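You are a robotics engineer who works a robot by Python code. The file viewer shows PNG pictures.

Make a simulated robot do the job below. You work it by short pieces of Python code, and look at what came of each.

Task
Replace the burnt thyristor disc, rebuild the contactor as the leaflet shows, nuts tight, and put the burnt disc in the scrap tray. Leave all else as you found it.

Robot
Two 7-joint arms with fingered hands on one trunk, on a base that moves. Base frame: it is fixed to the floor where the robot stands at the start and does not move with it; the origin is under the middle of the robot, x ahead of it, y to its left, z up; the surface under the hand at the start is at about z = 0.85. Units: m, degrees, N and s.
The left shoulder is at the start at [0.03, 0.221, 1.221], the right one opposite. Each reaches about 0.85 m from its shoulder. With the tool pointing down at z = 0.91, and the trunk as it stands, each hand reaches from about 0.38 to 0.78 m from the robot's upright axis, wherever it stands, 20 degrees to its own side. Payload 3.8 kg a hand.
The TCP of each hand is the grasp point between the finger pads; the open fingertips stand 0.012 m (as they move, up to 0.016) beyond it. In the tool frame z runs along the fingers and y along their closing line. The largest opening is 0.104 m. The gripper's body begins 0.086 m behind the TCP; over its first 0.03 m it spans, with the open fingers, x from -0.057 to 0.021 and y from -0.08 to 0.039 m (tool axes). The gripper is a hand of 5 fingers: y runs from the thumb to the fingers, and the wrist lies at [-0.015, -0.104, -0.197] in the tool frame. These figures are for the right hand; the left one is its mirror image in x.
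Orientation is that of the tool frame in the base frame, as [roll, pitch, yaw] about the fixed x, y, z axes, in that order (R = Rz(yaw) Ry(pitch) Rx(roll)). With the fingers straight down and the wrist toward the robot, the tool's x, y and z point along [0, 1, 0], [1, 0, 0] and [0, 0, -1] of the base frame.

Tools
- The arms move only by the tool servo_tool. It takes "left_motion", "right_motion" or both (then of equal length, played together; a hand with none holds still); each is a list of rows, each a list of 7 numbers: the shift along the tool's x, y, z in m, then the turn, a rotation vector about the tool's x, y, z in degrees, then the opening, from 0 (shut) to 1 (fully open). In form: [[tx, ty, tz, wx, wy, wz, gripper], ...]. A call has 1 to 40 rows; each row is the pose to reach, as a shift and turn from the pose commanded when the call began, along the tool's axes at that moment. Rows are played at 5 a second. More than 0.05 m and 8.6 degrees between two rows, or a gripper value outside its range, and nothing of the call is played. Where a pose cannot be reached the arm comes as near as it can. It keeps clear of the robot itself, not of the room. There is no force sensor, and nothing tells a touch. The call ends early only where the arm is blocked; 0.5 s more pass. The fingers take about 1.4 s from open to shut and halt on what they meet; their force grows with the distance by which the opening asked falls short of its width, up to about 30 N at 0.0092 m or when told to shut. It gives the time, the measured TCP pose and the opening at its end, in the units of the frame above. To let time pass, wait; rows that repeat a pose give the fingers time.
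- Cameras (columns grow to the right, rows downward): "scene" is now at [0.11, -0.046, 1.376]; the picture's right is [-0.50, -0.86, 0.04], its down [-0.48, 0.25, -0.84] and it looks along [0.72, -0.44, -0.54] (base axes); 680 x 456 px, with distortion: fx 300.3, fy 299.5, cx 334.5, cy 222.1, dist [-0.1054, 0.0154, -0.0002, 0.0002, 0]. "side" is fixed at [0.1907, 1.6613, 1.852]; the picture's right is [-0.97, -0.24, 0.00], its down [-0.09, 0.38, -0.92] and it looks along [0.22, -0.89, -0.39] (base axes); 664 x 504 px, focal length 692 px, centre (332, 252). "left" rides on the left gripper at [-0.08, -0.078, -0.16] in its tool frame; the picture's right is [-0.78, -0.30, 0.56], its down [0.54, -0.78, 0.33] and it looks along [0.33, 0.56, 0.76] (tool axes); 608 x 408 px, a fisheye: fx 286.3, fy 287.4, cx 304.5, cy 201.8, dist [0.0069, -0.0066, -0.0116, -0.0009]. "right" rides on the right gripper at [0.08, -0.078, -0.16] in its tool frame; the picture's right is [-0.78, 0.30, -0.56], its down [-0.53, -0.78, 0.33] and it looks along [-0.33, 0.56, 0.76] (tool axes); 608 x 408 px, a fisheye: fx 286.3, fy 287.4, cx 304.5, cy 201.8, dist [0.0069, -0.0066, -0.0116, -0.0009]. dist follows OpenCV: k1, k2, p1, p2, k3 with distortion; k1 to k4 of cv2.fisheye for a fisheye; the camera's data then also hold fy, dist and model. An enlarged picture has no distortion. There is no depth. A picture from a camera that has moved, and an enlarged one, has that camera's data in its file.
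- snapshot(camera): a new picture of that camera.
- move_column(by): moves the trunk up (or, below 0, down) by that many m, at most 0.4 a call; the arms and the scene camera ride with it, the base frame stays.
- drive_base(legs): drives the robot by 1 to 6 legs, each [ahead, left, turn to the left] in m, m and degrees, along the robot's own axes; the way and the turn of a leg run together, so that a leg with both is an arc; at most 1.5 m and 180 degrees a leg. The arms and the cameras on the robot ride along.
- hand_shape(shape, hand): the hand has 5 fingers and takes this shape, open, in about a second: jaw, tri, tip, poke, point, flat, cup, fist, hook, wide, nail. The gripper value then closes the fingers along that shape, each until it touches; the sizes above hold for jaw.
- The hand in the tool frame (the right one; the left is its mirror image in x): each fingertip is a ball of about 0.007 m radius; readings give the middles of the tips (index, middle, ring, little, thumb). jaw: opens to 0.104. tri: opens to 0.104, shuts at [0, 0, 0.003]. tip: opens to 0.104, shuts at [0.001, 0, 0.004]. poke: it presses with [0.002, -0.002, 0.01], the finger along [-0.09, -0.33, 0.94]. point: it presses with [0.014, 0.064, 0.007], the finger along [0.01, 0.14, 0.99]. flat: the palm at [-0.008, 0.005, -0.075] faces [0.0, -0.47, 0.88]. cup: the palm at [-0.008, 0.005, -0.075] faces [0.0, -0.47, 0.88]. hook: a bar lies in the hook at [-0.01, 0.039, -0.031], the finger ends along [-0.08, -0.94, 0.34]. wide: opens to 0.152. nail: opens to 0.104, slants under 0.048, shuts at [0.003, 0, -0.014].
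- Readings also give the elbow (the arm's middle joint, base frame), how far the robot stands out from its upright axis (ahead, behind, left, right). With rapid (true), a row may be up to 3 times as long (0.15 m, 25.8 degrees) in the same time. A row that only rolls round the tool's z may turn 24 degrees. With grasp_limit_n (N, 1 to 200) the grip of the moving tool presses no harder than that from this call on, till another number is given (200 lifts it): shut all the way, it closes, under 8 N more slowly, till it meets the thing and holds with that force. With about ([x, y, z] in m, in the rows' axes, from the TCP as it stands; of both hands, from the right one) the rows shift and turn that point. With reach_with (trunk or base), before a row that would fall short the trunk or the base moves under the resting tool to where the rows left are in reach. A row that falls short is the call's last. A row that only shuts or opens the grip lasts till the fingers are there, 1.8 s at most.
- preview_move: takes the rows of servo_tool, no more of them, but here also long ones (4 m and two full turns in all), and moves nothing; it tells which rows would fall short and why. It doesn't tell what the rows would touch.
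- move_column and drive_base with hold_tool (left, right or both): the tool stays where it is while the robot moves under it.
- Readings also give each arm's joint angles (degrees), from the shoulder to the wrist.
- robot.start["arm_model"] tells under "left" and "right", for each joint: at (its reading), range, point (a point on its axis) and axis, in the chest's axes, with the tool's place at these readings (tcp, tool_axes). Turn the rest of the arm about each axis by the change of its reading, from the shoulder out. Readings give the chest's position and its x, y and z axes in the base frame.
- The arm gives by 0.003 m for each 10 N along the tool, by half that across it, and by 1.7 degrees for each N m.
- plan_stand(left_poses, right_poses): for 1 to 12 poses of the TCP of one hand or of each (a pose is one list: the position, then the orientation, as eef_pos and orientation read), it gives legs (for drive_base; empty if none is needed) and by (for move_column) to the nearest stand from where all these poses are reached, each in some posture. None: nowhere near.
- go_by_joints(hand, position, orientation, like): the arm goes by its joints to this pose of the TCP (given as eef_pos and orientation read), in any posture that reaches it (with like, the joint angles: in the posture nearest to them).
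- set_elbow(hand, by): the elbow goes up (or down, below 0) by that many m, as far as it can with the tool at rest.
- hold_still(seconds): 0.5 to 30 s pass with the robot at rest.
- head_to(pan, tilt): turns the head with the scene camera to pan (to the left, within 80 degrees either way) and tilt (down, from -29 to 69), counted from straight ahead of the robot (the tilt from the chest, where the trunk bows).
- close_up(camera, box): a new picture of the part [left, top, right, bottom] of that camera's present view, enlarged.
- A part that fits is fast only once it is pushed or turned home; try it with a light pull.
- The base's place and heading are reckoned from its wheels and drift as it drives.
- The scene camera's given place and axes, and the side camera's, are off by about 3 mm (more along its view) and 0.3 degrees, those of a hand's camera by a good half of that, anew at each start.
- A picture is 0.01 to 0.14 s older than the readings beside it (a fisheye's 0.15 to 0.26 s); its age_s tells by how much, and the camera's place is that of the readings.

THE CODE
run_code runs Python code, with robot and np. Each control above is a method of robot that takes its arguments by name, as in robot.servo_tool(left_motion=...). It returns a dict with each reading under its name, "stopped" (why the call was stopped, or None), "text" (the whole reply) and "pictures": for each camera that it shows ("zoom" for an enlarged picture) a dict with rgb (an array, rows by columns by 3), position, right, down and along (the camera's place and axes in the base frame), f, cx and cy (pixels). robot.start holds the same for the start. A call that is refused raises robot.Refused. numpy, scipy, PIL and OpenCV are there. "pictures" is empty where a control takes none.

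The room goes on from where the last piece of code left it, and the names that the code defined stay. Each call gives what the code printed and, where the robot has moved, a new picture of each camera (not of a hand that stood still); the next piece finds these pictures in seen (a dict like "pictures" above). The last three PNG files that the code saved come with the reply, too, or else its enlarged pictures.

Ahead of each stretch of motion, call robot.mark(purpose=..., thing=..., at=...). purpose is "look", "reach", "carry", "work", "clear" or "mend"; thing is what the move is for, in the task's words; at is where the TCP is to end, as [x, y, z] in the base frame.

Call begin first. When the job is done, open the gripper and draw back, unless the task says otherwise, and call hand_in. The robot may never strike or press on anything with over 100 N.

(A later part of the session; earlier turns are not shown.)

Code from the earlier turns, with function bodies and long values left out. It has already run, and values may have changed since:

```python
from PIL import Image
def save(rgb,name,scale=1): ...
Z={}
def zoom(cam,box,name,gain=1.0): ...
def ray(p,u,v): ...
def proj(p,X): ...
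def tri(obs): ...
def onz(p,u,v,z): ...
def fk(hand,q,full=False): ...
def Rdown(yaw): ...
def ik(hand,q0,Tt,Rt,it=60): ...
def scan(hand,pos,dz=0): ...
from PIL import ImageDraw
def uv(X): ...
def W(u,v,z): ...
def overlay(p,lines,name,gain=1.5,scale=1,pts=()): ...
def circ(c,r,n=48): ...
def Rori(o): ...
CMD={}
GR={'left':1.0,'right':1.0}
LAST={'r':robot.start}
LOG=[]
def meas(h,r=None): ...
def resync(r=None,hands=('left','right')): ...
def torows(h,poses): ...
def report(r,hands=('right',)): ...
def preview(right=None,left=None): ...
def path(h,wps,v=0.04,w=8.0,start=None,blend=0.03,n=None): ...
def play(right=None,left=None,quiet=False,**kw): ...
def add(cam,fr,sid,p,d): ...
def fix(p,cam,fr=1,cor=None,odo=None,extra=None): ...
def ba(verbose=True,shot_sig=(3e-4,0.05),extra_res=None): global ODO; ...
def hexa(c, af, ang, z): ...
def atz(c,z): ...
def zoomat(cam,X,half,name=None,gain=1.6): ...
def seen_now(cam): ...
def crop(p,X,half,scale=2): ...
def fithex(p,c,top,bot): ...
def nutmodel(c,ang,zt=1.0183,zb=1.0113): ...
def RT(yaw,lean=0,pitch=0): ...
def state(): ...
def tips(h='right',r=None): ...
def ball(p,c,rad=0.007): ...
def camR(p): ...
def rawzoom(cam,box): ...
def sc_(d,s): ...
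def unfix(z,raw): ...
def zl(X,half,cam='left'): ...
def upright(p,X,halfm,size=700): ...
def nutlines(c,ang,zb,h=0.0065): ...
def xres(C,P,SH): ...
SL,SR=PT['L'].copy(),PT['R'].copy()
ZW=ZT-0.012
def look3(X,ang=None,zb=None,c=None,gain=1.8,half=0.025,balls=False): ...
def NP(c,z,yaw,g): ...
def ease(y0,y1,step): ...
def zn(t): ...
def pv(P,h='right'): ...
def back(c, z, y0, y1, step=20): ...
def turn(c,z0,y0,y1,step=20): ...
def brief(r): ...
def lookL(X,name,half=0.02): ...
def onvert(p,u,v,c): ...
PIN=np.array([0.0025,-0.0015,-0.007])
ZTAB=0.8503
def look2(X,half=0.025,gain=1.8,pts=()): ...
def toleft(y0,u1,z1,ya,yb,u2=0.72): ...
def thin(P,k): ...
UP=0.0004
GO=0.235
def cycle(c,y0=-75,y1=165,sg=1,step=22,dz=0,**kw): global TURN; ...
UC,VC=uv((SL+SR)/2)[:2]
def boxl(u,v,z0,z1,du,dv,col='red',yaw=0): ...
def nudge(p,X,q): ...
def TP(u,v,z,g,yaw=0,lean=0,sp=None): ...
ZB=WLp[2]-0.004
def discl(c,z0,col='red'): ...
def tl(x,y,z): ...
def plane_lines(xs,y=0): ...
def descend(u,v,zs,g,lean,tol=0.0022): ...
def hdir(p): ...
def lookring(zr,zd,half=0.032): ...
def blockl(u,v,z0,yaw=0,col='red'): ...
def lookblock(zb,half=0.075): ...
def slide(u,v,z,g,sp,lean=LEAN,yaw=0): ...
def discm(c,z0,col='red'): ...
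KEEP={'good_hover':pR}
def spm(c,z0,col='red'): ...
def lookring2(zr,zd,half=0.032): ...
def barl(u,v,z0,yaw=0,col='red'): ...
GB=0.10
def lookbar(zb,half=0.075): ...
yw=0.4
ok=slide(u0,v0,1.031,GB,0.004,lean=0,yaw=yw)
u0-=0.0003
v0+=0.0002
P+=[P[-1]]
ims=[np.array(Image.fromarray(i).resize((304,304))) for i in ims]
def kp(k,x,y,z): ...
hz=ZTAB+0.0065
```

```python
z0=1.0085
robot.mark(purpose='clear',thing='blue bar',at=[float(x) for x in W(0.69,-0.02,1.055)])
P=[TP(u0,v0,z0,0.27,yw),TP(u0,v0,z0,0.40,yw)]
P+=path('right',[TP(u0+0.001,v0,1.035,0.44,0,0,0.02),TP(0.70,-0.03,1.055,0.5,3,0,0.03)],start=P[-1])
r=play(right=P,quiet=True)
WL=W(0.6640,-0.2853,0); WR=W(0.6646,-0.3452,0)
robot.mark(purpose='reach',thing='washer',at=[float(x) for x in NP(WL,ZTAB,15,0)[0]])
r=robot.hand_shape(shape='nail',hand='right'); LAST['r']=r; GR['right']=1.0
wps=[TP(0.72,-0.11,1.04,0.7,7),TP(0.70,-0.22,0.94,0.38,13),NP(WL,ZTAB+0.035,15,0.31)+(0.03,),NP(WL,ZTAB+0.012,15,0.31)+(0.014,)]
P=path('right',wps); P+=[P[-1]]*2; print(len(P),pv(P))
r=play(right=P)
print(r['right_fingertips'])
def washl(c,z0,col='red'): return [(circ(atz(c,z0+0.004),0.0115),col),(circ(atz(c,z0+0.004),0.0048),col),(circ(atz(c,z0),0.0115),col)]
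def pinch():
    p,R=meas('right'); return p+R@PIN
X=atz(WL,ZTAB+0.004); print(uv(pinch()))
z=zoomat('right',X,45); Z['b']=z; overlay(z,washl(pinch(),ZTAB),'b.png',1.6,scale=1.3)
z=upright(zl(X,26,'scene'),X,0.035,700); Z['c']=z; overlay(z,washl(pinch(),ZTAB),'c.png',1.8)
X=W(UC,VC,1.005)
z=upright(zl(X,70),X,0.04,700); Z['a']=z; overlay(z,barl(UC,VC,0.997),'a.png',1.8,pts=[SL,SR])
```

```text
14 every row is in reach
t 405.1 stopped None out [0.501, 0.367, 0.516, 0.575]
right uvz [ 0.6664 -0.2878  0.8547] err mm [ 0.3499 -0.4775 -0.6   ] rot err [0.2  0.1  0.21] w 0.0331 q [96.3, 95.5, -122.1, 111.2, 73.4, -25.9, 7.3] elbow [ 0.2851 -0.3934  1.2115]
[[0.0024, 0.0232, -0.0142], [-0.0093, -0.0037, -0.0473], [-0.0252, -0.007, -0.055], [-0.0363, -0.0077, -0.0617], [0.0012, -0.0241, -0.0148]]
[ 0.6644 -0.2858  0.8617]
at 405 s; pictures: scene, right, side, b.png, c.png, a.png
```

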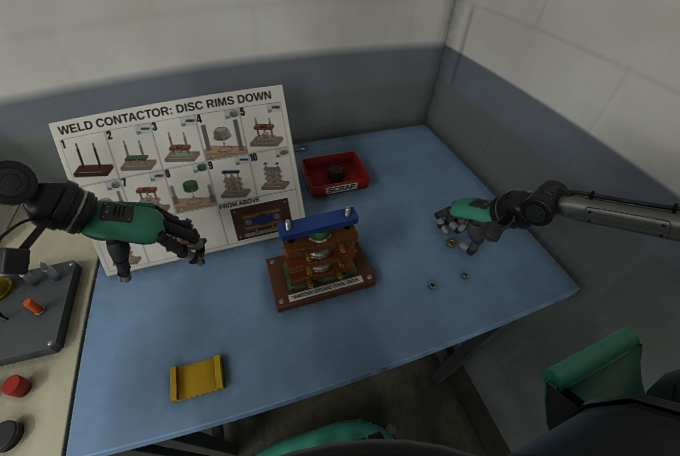

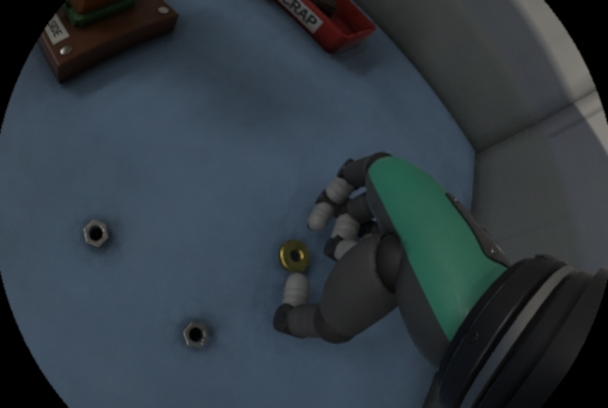

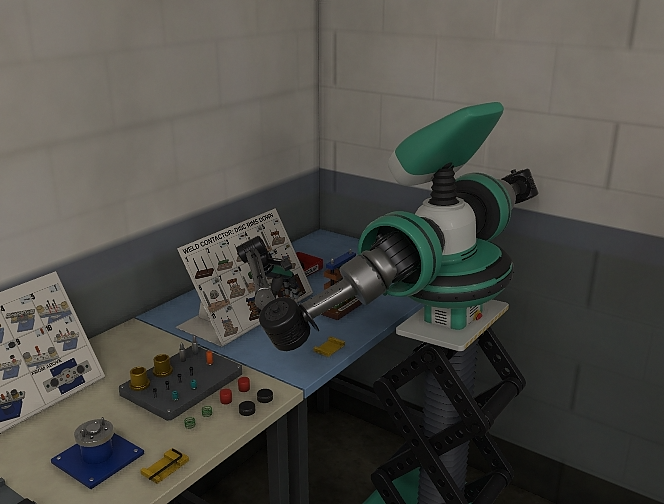

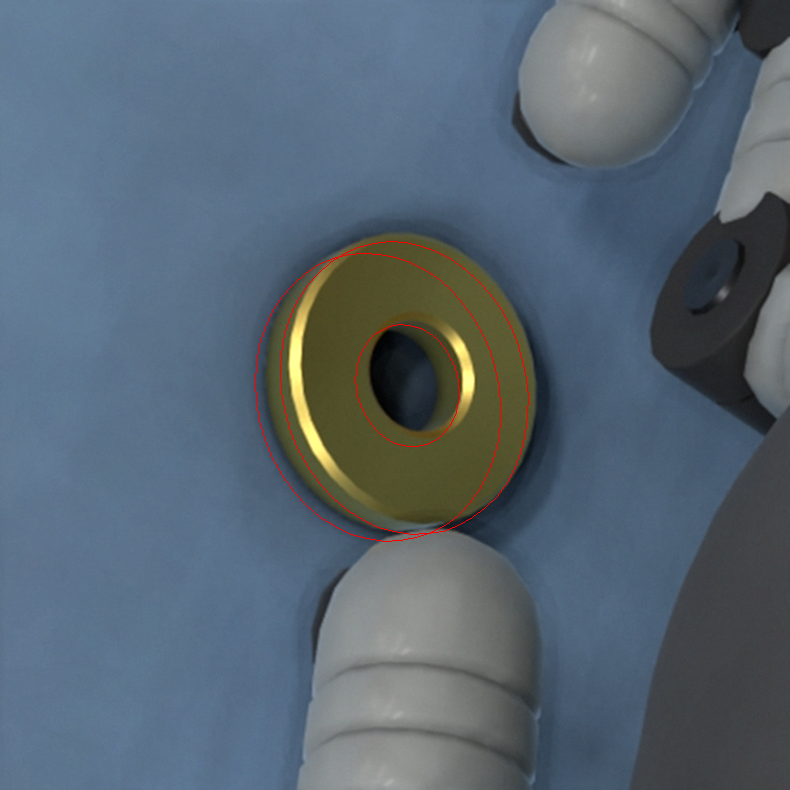

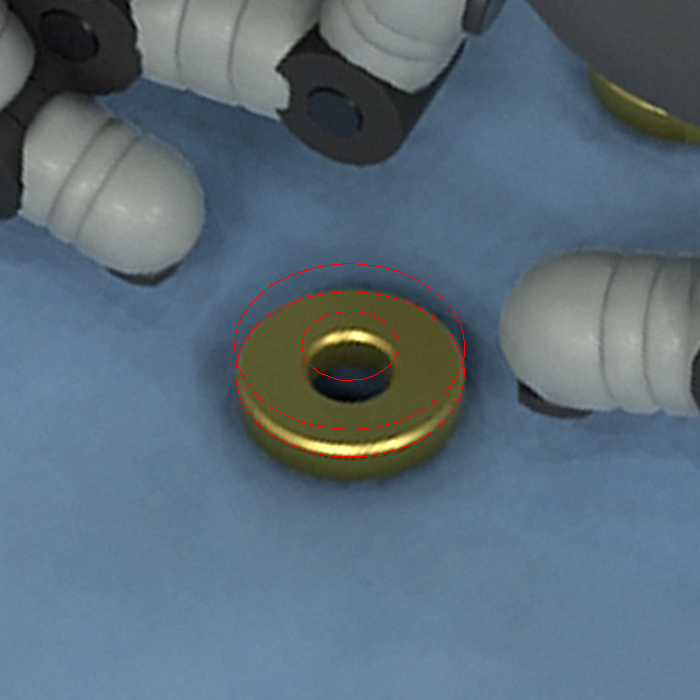

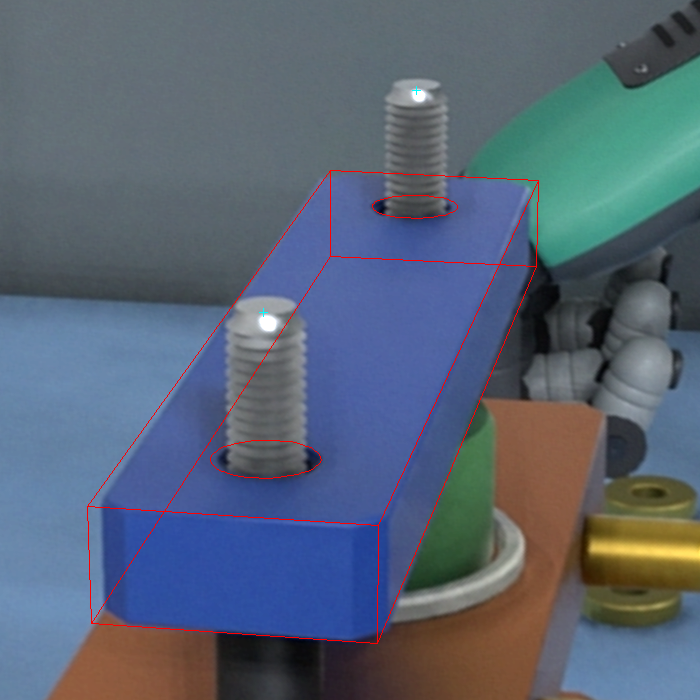

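```python
for nm,X in (('nutR3',W(0.583,-0.19,0.854)),('nutL3',W(0.583,-0.2656,0.854))):
    KEEP[nm]=zoomat('right',X,28)
WL=WL+W(0.0007,-0.0001,0)-W(0,0,0)
zp=ZTAB+0.0003
r=play(right=[NP(WL,ZTAB+0.006,15,0.31),NP(WL,ZTAB+0.002,15,0.31),NP(WL,zp,15,0.31)])
robot.mark(purpose='carry',thing='washer',at=[float(x) for x in NP(SL,1.0095,15,0)[0]])
r=play(right=[NP(WL,zp,15,0)],grasp_limit_n=7)
print(r['right_fingertips'])
assert 0.012<r['right_gripper_width']<0.022
r=play(right=[NP(WL,zp+0.008,15,0),NP(WL,zp+0.016,15,0),NP(WL,zp+0.024,15,0)])
X=pinch()
z=zoomat('right',X,45); Z['b']=z; overlay(z,washl(X,X[2]),'b.png',1.6,scale=1.3)
z=upright(zl(X,26,'scene'),X,0.035,700); Z['c']=z; overlay(z,[],'c.png',1.8)
```

```text
t 406.0 stopped None out [0.501, 0.367, 0.516, 0.575]
right uvz [ 0.6672 -0.2874  0.8443] err mm [0.4386 0.0674 0.7   ] rot err [0.2  0.1  0.21] w 0.0331 q [95.1, 93.9, -123.1, 109.8, 72.2, -23.6, 8.6] elbow [ 0.2963 -0.3922  1.206 ]
t 407.5 stopped None out [0.501, 0.367, 0.516, 0.575]
right uvz [ 0.6678 -0.2891  0.8437] err mm [ 0.9605 -1.6669  0.1   ] rot err [0.2  0.1  0.21] w 0.0173 q [95.2, 93.9, -123.0, 109.8, 72.3, -23.8, 8.5] elbow [ 0.2963 -0.3922  1.206 ]
[[0.0035, 0.0159, -0.0135], [-0.0089, -0.0041, -0.0517], [-0.0251, -0.0068, -0.0603], [-0.0363, -0.0082, -0.0652], [0.0038, -0.0169, -0.0149]]
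t 408.5 stopped None out [0.501, 0.367, 0.516, 0.575]
right uvz [ 0.6678 -0.2878  0.8672] err mm [ 1.0418 -0.3277 -0.4   ] rot err [0.1  0.1  0.21] w 0.0158 q [96.2, 96.7, -119.8, 112.3, 74.6, -28.1, 6.2] elbow [ 0.2826 -0.3933  1.2085]
at 409 s; pictures: scene, right, side, b.png, c.png
```

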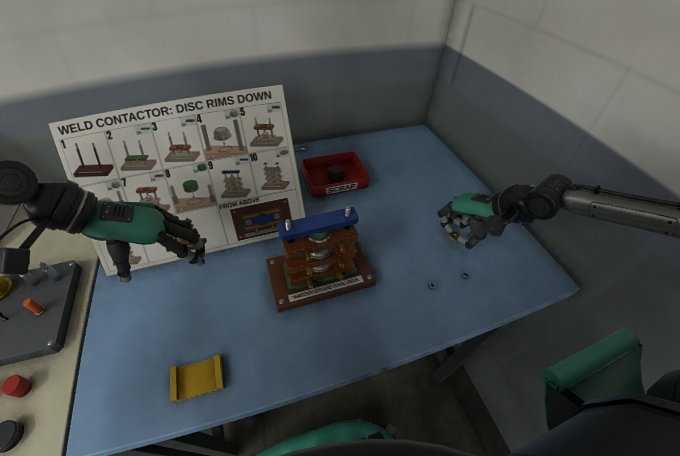

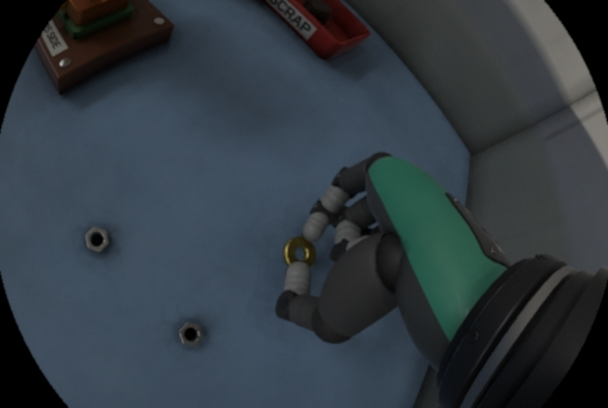

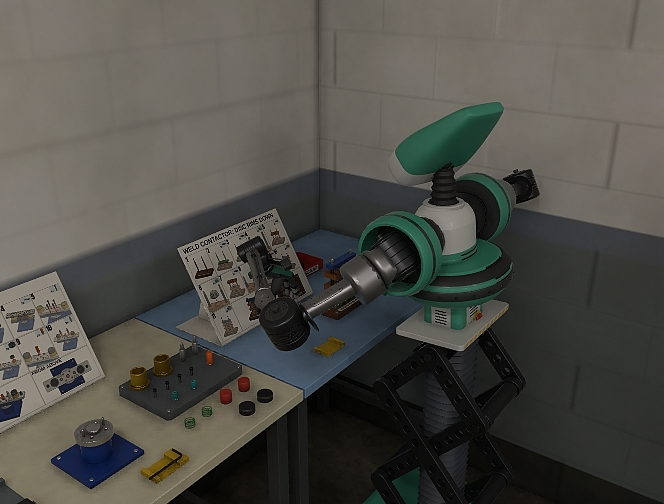

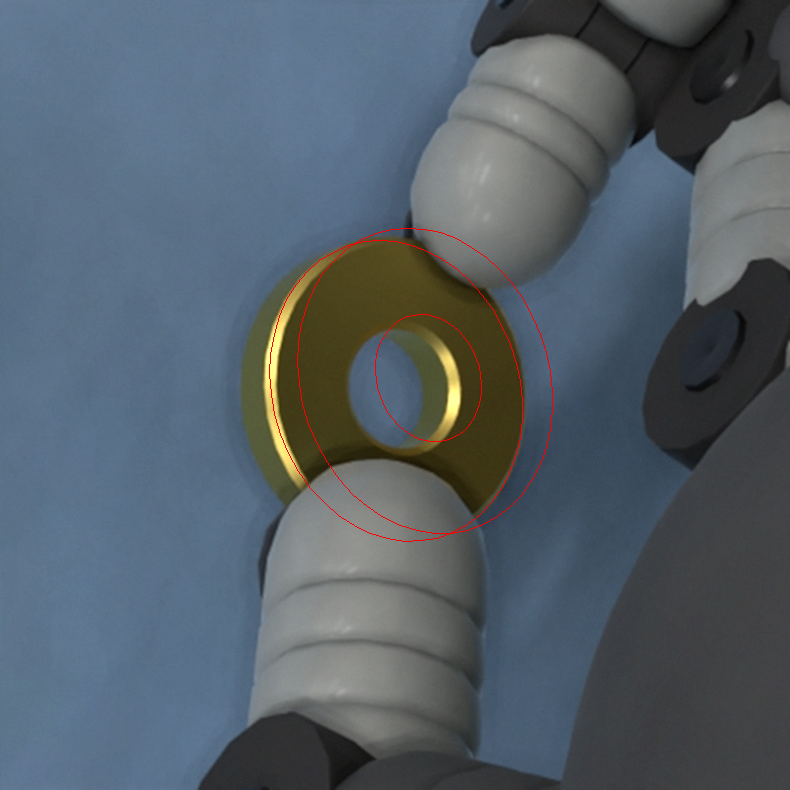

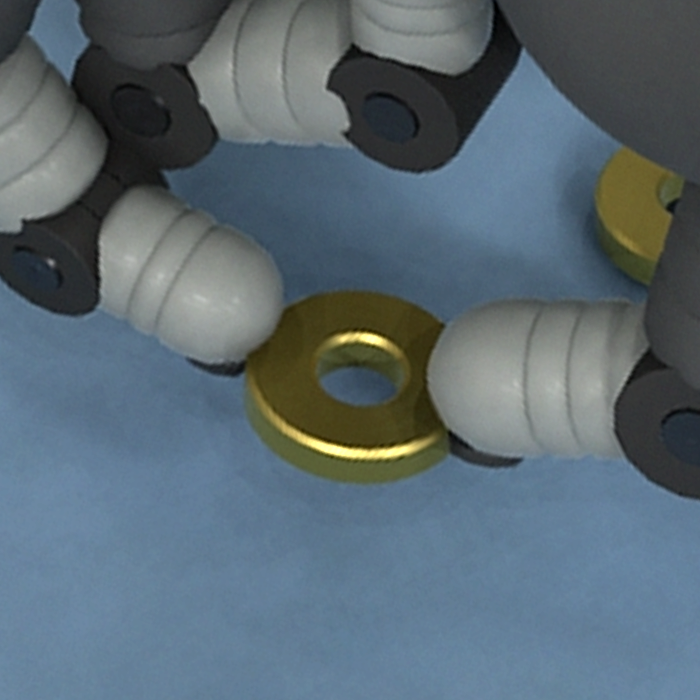

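```python
def D(du,dv): return W(du,dv,0)-W(0,0,0)
c=SL+D(-0.0015,-0.0006)
wps=[TP(0.715,-0.21,0.93,0,15),TP(0.72,-0.11,1.035,0,15),NP(W(0.70,-0.02,0),1.052,15,0)+(0.035,),NP(c+D(0.002,-0.006),1.047,15,0)+(0.028,),NP(c,1.031,15,0)+(0.01,)]
P=path('right',wps); P+=[P[-1]]*2; print(len(P),pv(P))
r=play(right=P)
print(r['right_fingertips'])
def lookst(S,z,half=0.022,ex=()):
    X=atz(S,z)
    zz=upright(zl(X,half*1500),X,half,700); Z['a']=zz; overlay(zz,list(ex),'a.png',1.8,pts=[SR,SL])
    zz=zoomat('right',X,half*1800); Z['b']=zz; overlay(zz,list(ex),'b.png',1.8,scale=1.15,pts=[SR,SL])
    zz=upright(zl(X,half*1000,'scene'),X,half,700); Z['c']=zz; overlay(zz,list(ex),'c.png',1.8,pts=[SR,SL])
lookst(SL,1.027,ex=washl(SL,1.030))
```

```text
17 every row is in reach
t 412.1 stopped None out [0.501, 0.367, 0.516, 0.482]
right uvz [0.6776 0.0544 1.0237] err mm [ 1.0481 -0.5073 -0.3   ] rot err [0.2  0.1  0.21] w 0.0 q [107.9, 48.8, -104.6, 131.1, 58.5, -68.3, 75.6] elbow [ 0.4979 -0.2999  1.2688]
[[0.0039, 0.0039, -0.013], [-0.0088, -0.0016, -0.0594], [-0.0248, -0.005, -0.065], [-0.0367, -0.0061, -0.0695], [0.0023, -0.007, -0.0151]]
at 412 s; pictures: scene, right, side, a.png, b.png, c.png
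```

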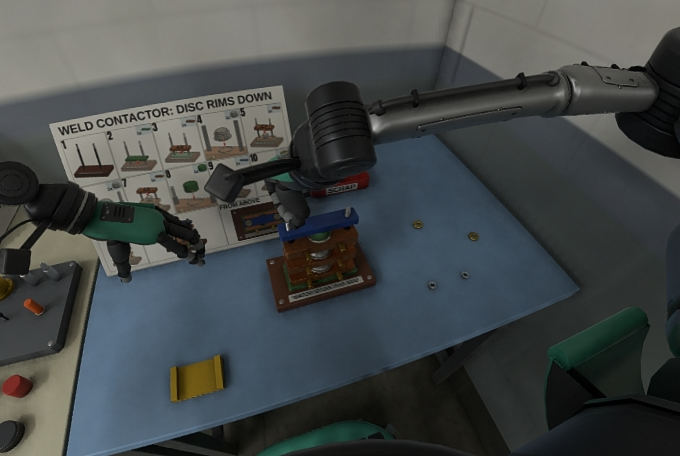

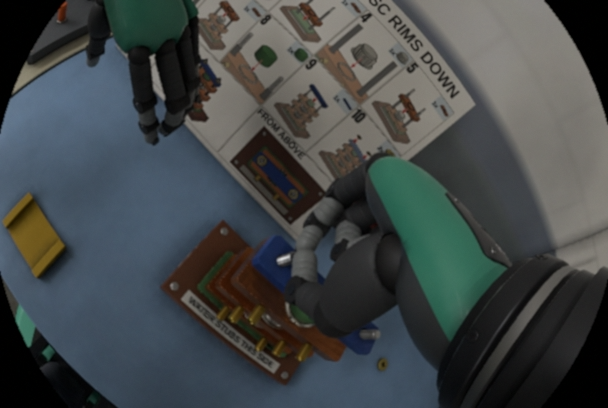

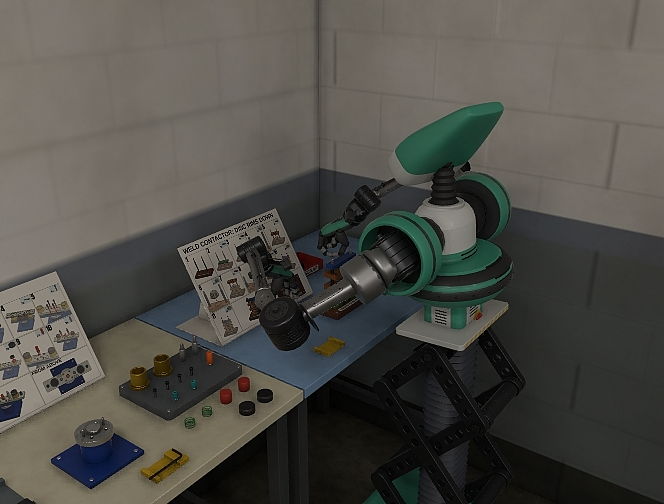

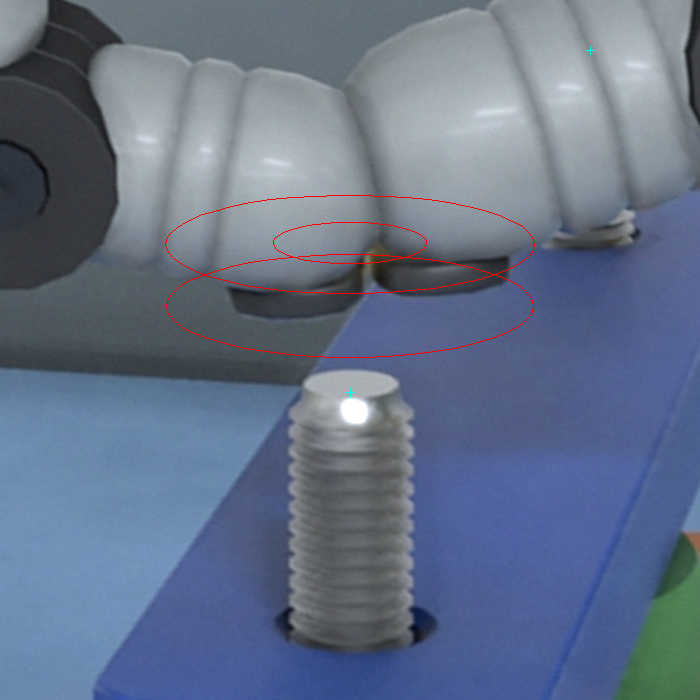

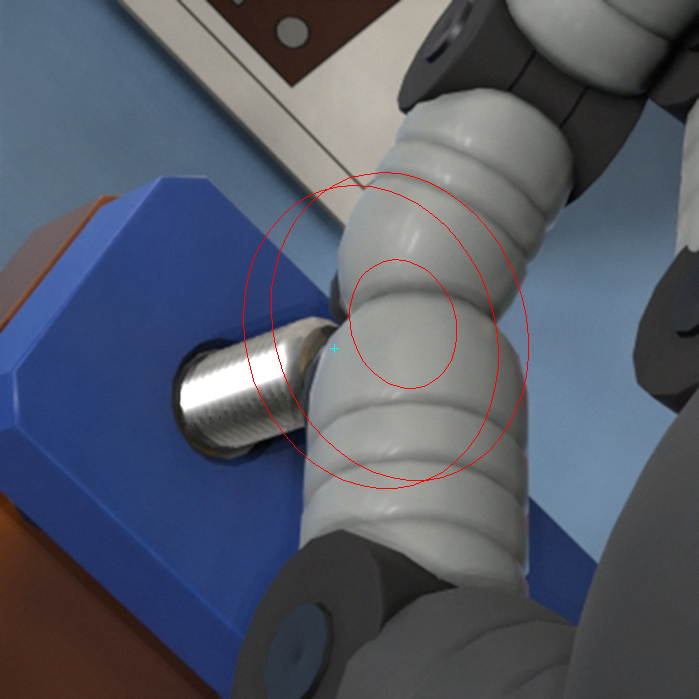

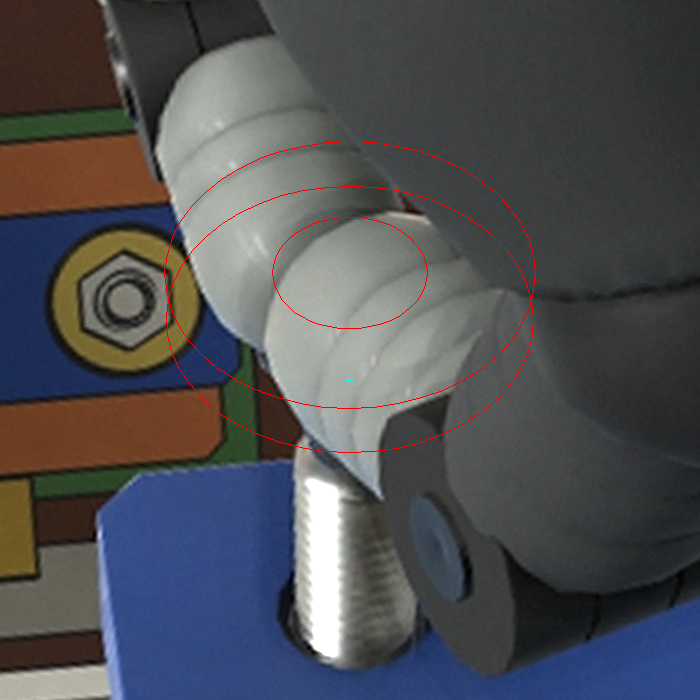

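```python
sel=[(i,r) for i,r in enumerate(LOG) if 0.012<r['right_gripper_width']<0.0205 and abs(r['right_fingertips'][0][2]+0.014)<0.003]
ims=[]
for i,r in sel:
    p,R=meas('right',r); print(i,r['time_s'],r['right_gripper_width'],uv(p+R@PIN),r['right_fingertips'][0],r['right_fingertips'][4],list(r['pictures'].keys()))
    if 'right' in r['pictures']:
        im=Image.fromarray(np.clip(r['pictures']['right']['rgb'][220:290,265:335].astype(float)*2.2,0,255).astype(np.uint8)).resize((280,280),Image.LANCZOS)
        ImageDraw.Draw(im).text((3,3),str(i),fill='yellow'); ims.append(np.array(im))
while len(ims)%4: ims.append(np.zeros((280,280,3),np.uint8))
if ims: save(np.vstack([np.hstack(ims[k:k+4]) for k in range(0,len(ims),4)]),'a.png')
z=zl(W(0.73,-0.225,0.854),25,'scene'); Z['c']=z; overlay(z,[],'c.png',1.8)
z=fix(rawzoom('right',[357,340,407,390]),'right'); Z['b']=z; overlay(z,[],'b.png',1.8)
```

```text
7 20.3 0.0194 [ 0.6747 -0.0378  1.012 ] [0.0026, 0.0175, -0.0139] [0.0019, -0.0168, -0.0151] []
26 125.9 0.0195 [0.6782 0.0586 1.0128] [0.0032, 0.0165, -0.014] [0.0026, -0.0182, -0.0147] []
41 202.0 0.0169 [0.6743 0.0337 1.0105] [0.0027, 0.0151, -0.0134] [0.0033, -0.0169, -0.0148] []
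42 203.4 0.0162 [0.6748 0.0336 1.0368] [0.0027, 0.0151, -0.0134] [0.0033, -0.0169, -0.0148] []
43 207.3 0.0164 [ 0.666  -0.286   0.8531] [0.0027, 0.0151, -0.0134] [0.0012, -0.0176, -0.0153] []
45 213.1 0.0159 [ 0.6742 -0.0379  1.0086] [0.0029, 0.0145, -0.0131] [0.0025, -0.0168, -0.0145] []
46 214.8 0.0154 [ 0.6746 -0.0371  1.036 ] [0.0029, 0.0145, -0.0131] [0.0025, -0.0168, -0.0145] []
47 218.1 0.0163 [ 0.6656 -0.3444  0.8522] [0.0037, 0.0148, -0.0137] [0.0027, -0.017, -0.0149] []
126 407.5 0.0173 [ 0.6657 -0.2871  0.8507] [0.0035, 0.0159, -0.0135] [0.0038, -0.0169, -0.0149] []
127 408.5 0.0158 [ 0.6658 -0.2857  0.8742] [0.003, 0.0145, -0.0135] [0.0038, -0.0169, -0.0149] []
at 412 s; pictures: c.png, b.png
```

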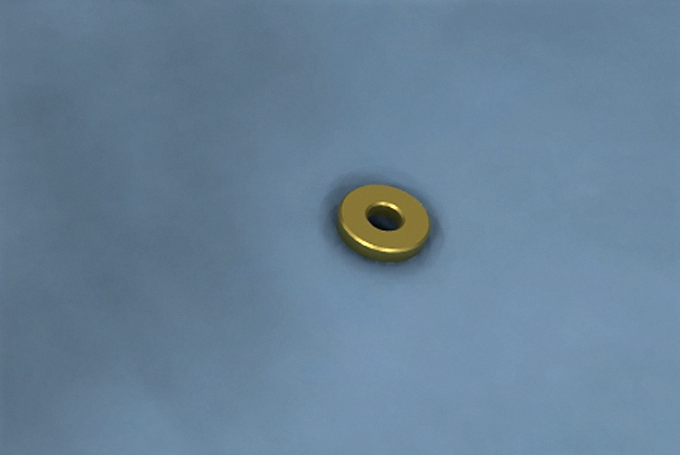

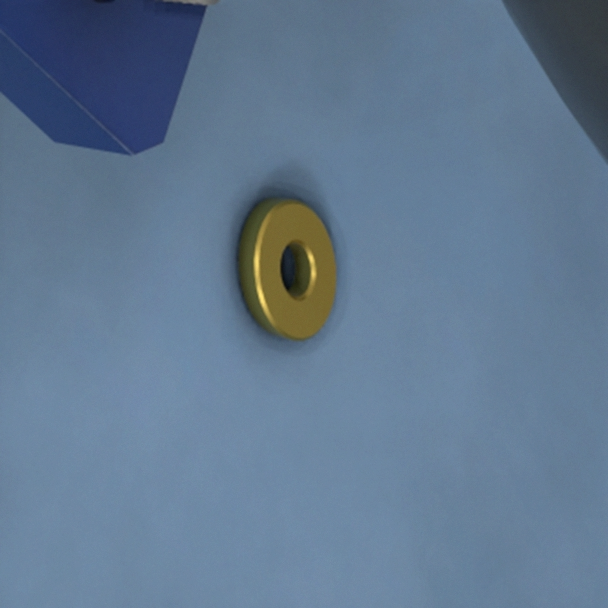

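```python
a=uv(onz(Z['c'],385,216,ZTAB+0.004)); b=uv(onz(Z['b'],298,270,ZTAB+0.004)); print(a,b)
WL=W(b[0]*0.7+a[0]*0.3,(a[1]+b[1])/2,0); print(uv(WL))
robot.mark(purpose='mend',thing='washer',at=[float(x) for x in NP(WL,ZTAB,15,0)[0]])
wps=[NP(c+D(0.004,-0.004),1.046,15,0.05)+(0.02,),NP(W(0.705,-0.04,0),1.052,15,0.25),TP(0.725,-0.12,1.02,0.31,15),NP(WL+D(0,0.01),0.91,15,0.31),NP(WL,ZTAB+0.03,15,0.31)+(0.028,),NP(WL,ZTAB+0.010,15,0.31)+(0.012,)]
P=path('right',wps); P+=[P[-1]]*2; print(len(P),pv(P))
r=play(right=P)
print(r['right_fingertips'])
def looktab(X,ex,half=0.035):
    z=zoomat('right',X,45); Z['b']=z; overlay(z,ex,'b.png',1.6,scale=1.3)
    z=upright(zl(X,26,'scene'),X,half,700); Z['c']=z; overlay(z,ex,'c.png',1.8)
    z=upright(zl(X,26),X,half,700); Z['a']=z; overlay(z,ex,'a.png',1.8)
T=tips(); mid=(T[0]+T[4])/2; print(uv(pinch()),uv(mid))
looktab(atz(WL,ZTAB+0.004),washl(pinch(),ZTAB))
```

```text
[ 0.7318 -0.2384  0.8543] [ 0.7377 -0.2415  0.8543]
[ 0.7359 -0.2399  0.    ]
16 every row is in reach
t 415.4 stopped None out [0.541, 0.367, 0.516, 0.568]
right uvz [ 0.7385 -0.2421  0.8515] err mm [ 0.4732 -0.1175 -1.8   ] rot err [0.2  0.1  0.21] w 0.0308 q [93.5, 78.2, -119.6, 102.4, 67.5, -25.3, 22.9] elbow [ 0.3747 -0.3816  1.2153]
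[[0.002, 0.0229, -0.0133], [-0.0081, -0.0036, -0.0467], [-0.0251, -0.0073, -0.055], [-0.0364, -0.0084, -0.0611], [0.0014, -0.0243, -0.015]]
[ 0.7364 -0.2401  0.8585] [ 0.7374 -0.2406  0.8657]
at 415 s; pictures: scene, right, side, b.png, c.png, a.png
```

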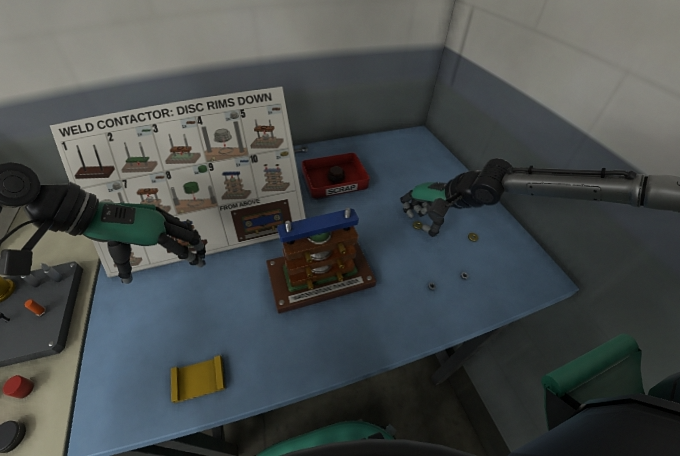

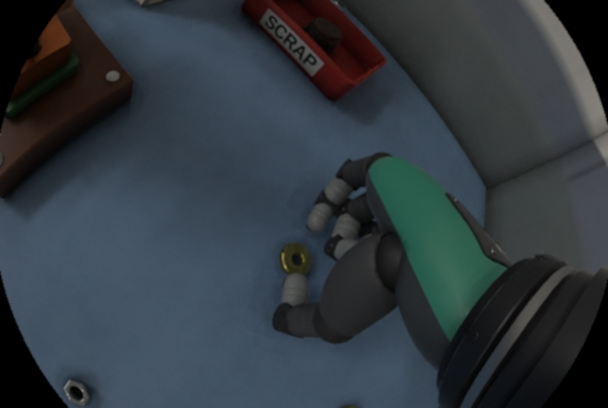

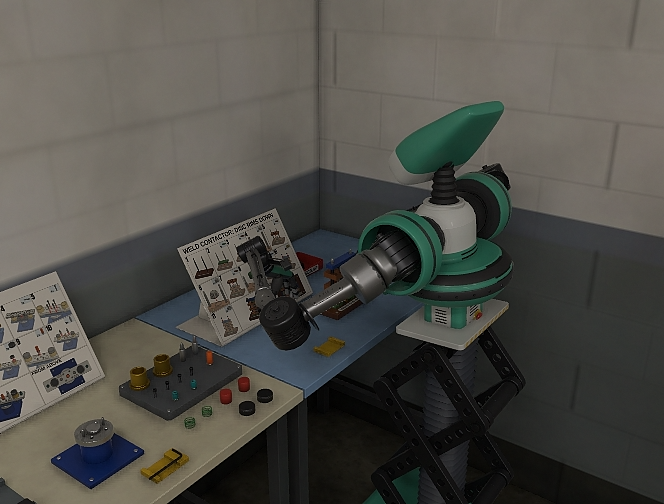

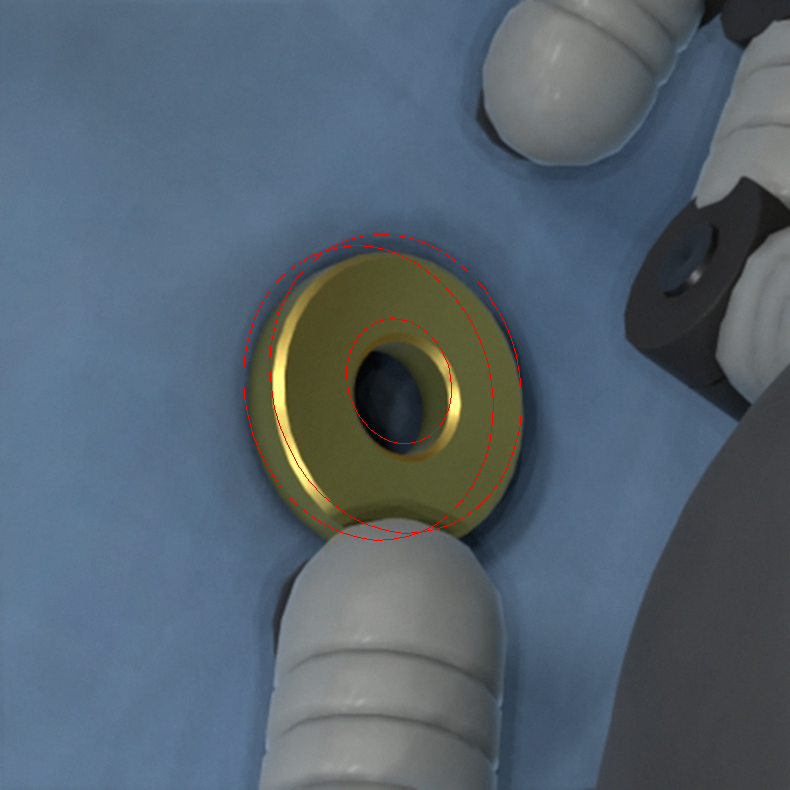

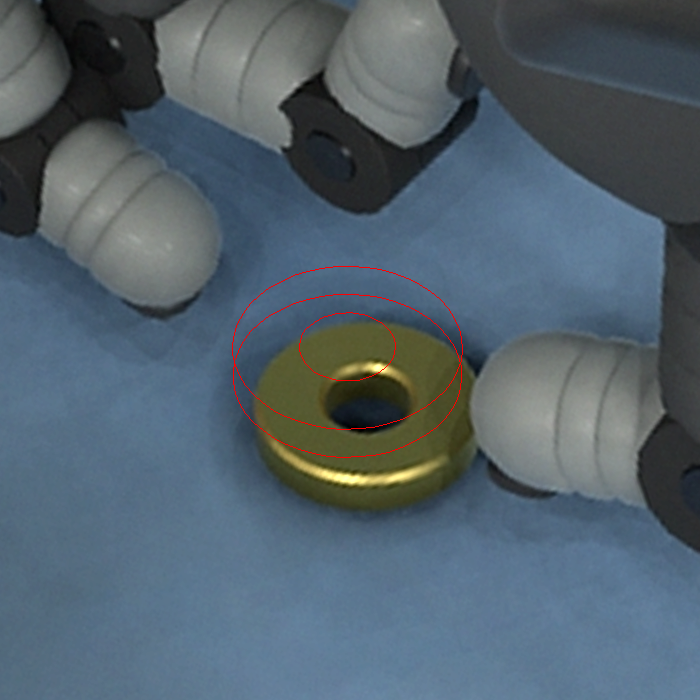

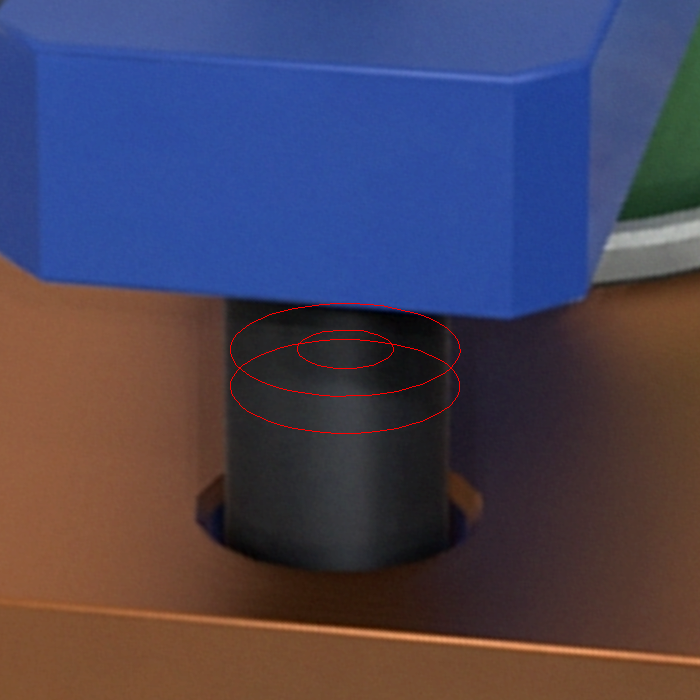

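```python
WL=WL+D(-0.0006,-0.0012)
zp=ZTAB-0.001
r=play(right=[NP(WL,ZTAB+0.005,15,0.32),NP(WL,ZTAB+0.001,15,0.32),NP(WL,zp,15,0.32),NP(WL,zp,15,0.32)])
print(r['right_fingertips'],uv(pinch()))
looktab(atz(WL,ZTAB+0.004),washl(pinch(),ZTAB))
```

```text
t 416.4 stopped None out [0.541, 0.367, 0.516, 0.567]
right uvz [ 0.7405 -0.2425  0.8438] err mm [3.1076 0.6453 1.5   ] rot err [0.   0.   0.21] w 0.0325 q [92.2, 77.5, -119.8, 101.3, 66.8, -23.8, 23.5] elbow [ 0.3732 -0.3792  1.2083]
[[0.0013, 0.0231, -0.0145], [-0.0081, -0.0036, -0.0467], [-0.0251, -0.0073, -0.055], [-0.0364, -0.0084, -0.0611], [0.0014, -0.0243, -0.015]] [ 0.7384 -0.2405  0.8508]
at 416 s; pictures: scene, right, side, b.png, c.png, a.png
```

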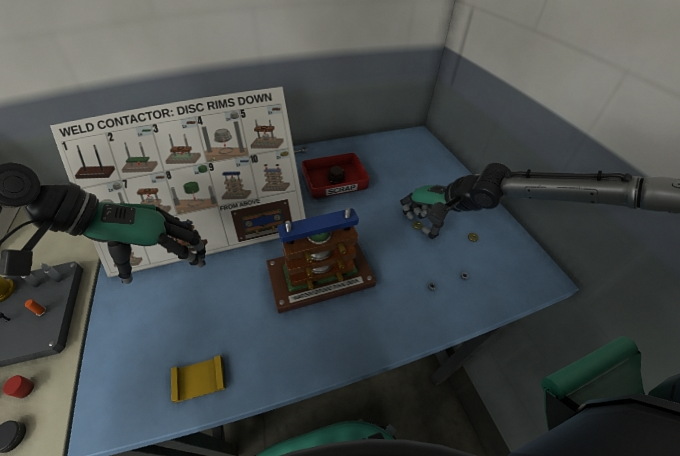

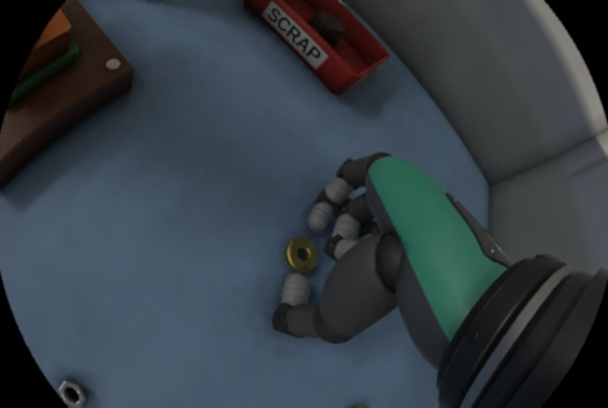

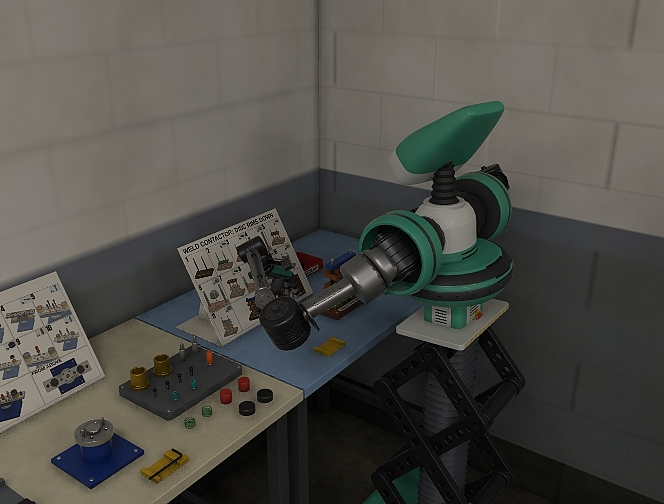

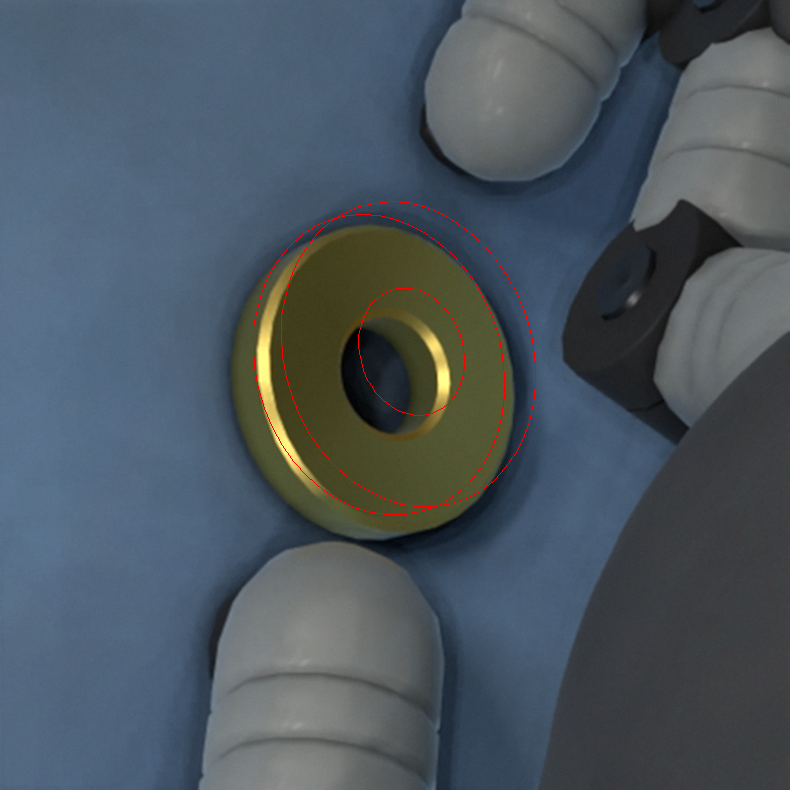

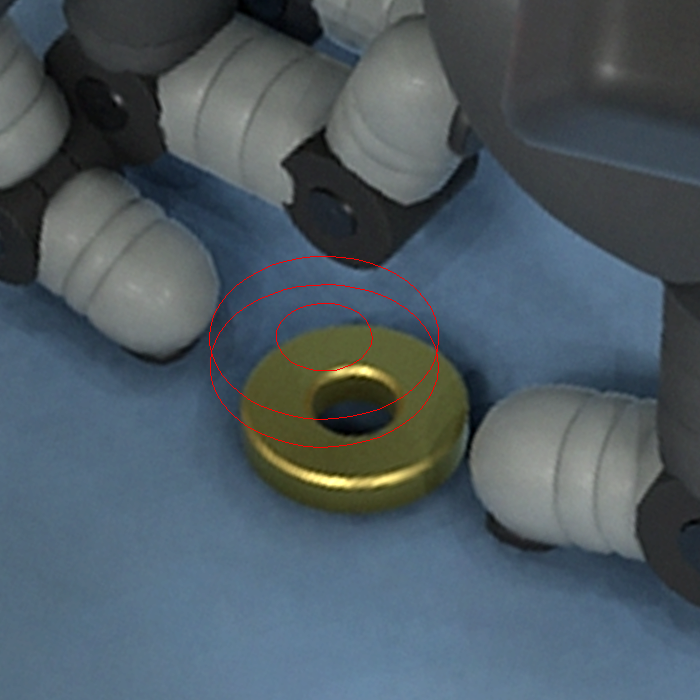

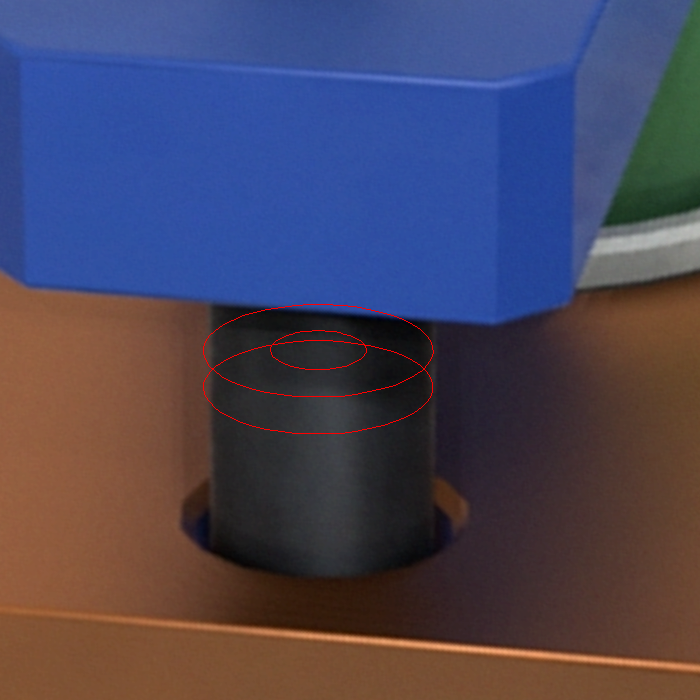

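```python
robot.mark(purpose='carry',thing='washer',at=[float(x) for x in NP(SL,1.0095,15,0)[0]])
r=play(right=[NP(WL,zp,15,0)],grasp_limit_n=5)
print(r['right_fingertips'])
assert 0.012<r['right_gripper_width']<0.022
z=rawzoom('right',[265,220,335,290]); KEEP['w1']=z
r=play(right=[NP(WL,zp+0.004,15,0),NP(WL,zp+0.011,15,0),NP(WL,zp+0.019,15,0),NP(WL,zp+0.025,15,0)])
print(r['right_fingertips'])
z=rawzoom('right',[265,220,335,290]); KEEP['w2']=z
save(np.clip(np.hstack([KEEP['w1']['rgb'],KEEP['w2']['rgb']])*1.8,0,255),'b.png')
X=pinch()
z=upright(zl(X,26,'scene'),X,0.035,700); Z['c']=z; overlay(z,[],'c.png',1.8)
z=upright(zl(X,26),X,0.035,700); Z['a']=z; overlay(z,[],'a.png',1.8)
```

```text
t 417.1 stopped None out [0.536, 0.367, 0.516, 0.567]
right uvz [ 0.7406 -0.2426  0.8436] err mm [3.1468 0.5533 1.3   ] rot err [0.   0.   0.31] w 0.0224 q [92.2, 77.5, -119.8, 101.3, 66.8, -23.8, 23.5] elbow [ 0.3732 -0.3792  1.2083]
[[0.0035, 0.0156, -0.0137], [-0.0081, -0.0036, -0.0467], [-0.0251, -0.0073, -0.055], [-0.0364, -0.0084, -0.0611], [0.0021, -0.0191, -0.015]]
Traceback (most recent call last):
  File "code134", line 4, in <module>
    assert 0.012<r['right_gripper_width']<0.022
           ^^^^^^^^^^^^^^^^^^^^^^^^^^^^^^^^^^^^
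AssertionError
at 417 s; pictures: scene, right, side
```

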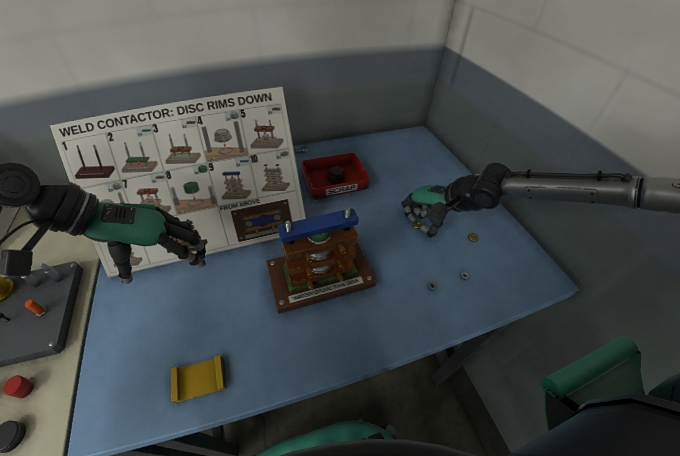

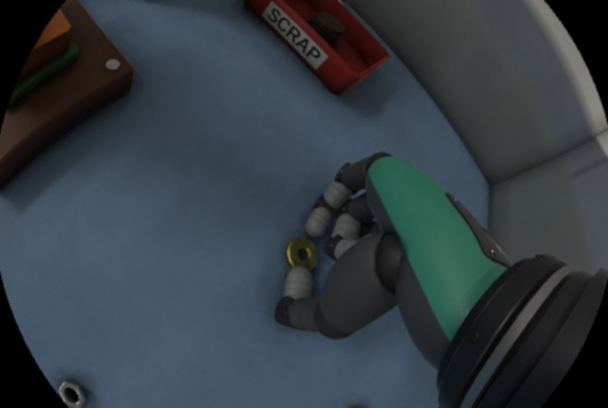

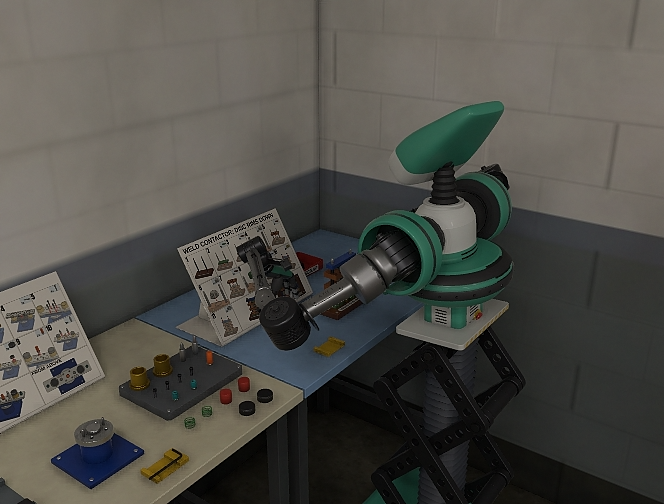

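```python
r=play(right=[NP(WL,zp,15,0)]*3)
print(r['right_fingertips'])
z=rawzoom('right',[265,220,335,290]); KEEP['w1']=z; save(np.clip(z['rgb']*1.8,0,255),'b.png')
X=pinch()
z=upright(zl(X,26,'scene'),X,0.035,700); Z['c']=z; overlay(z,[],'c.png',1.8)
```

```text
t 418.2 stopped None out [0.535, 0.367, 0.516, 0.567]
right uvz [ 0.7385 -0.2442  0.843 ] err mm [ 1.0824 -0.979   0.7   ] rot err [0.1  0.   0.21] w 0.0165 q [92.2, 77.6, -119.8, 101.3, 66.9, -23.9, 23.4] elbow [ 0.3732 -0.3792  1.2083]
[[0.0037, 0.0147, -0.0135], [-0.0076, -0.0031, -0.0537], [-0.0252, -0.0066, -0.062], [-0.036, -0.0073, -0.068], [0.0027, -0.0174, -0.015]]
at 418 s; pictures: scene, right, side, b.png, c.png
```

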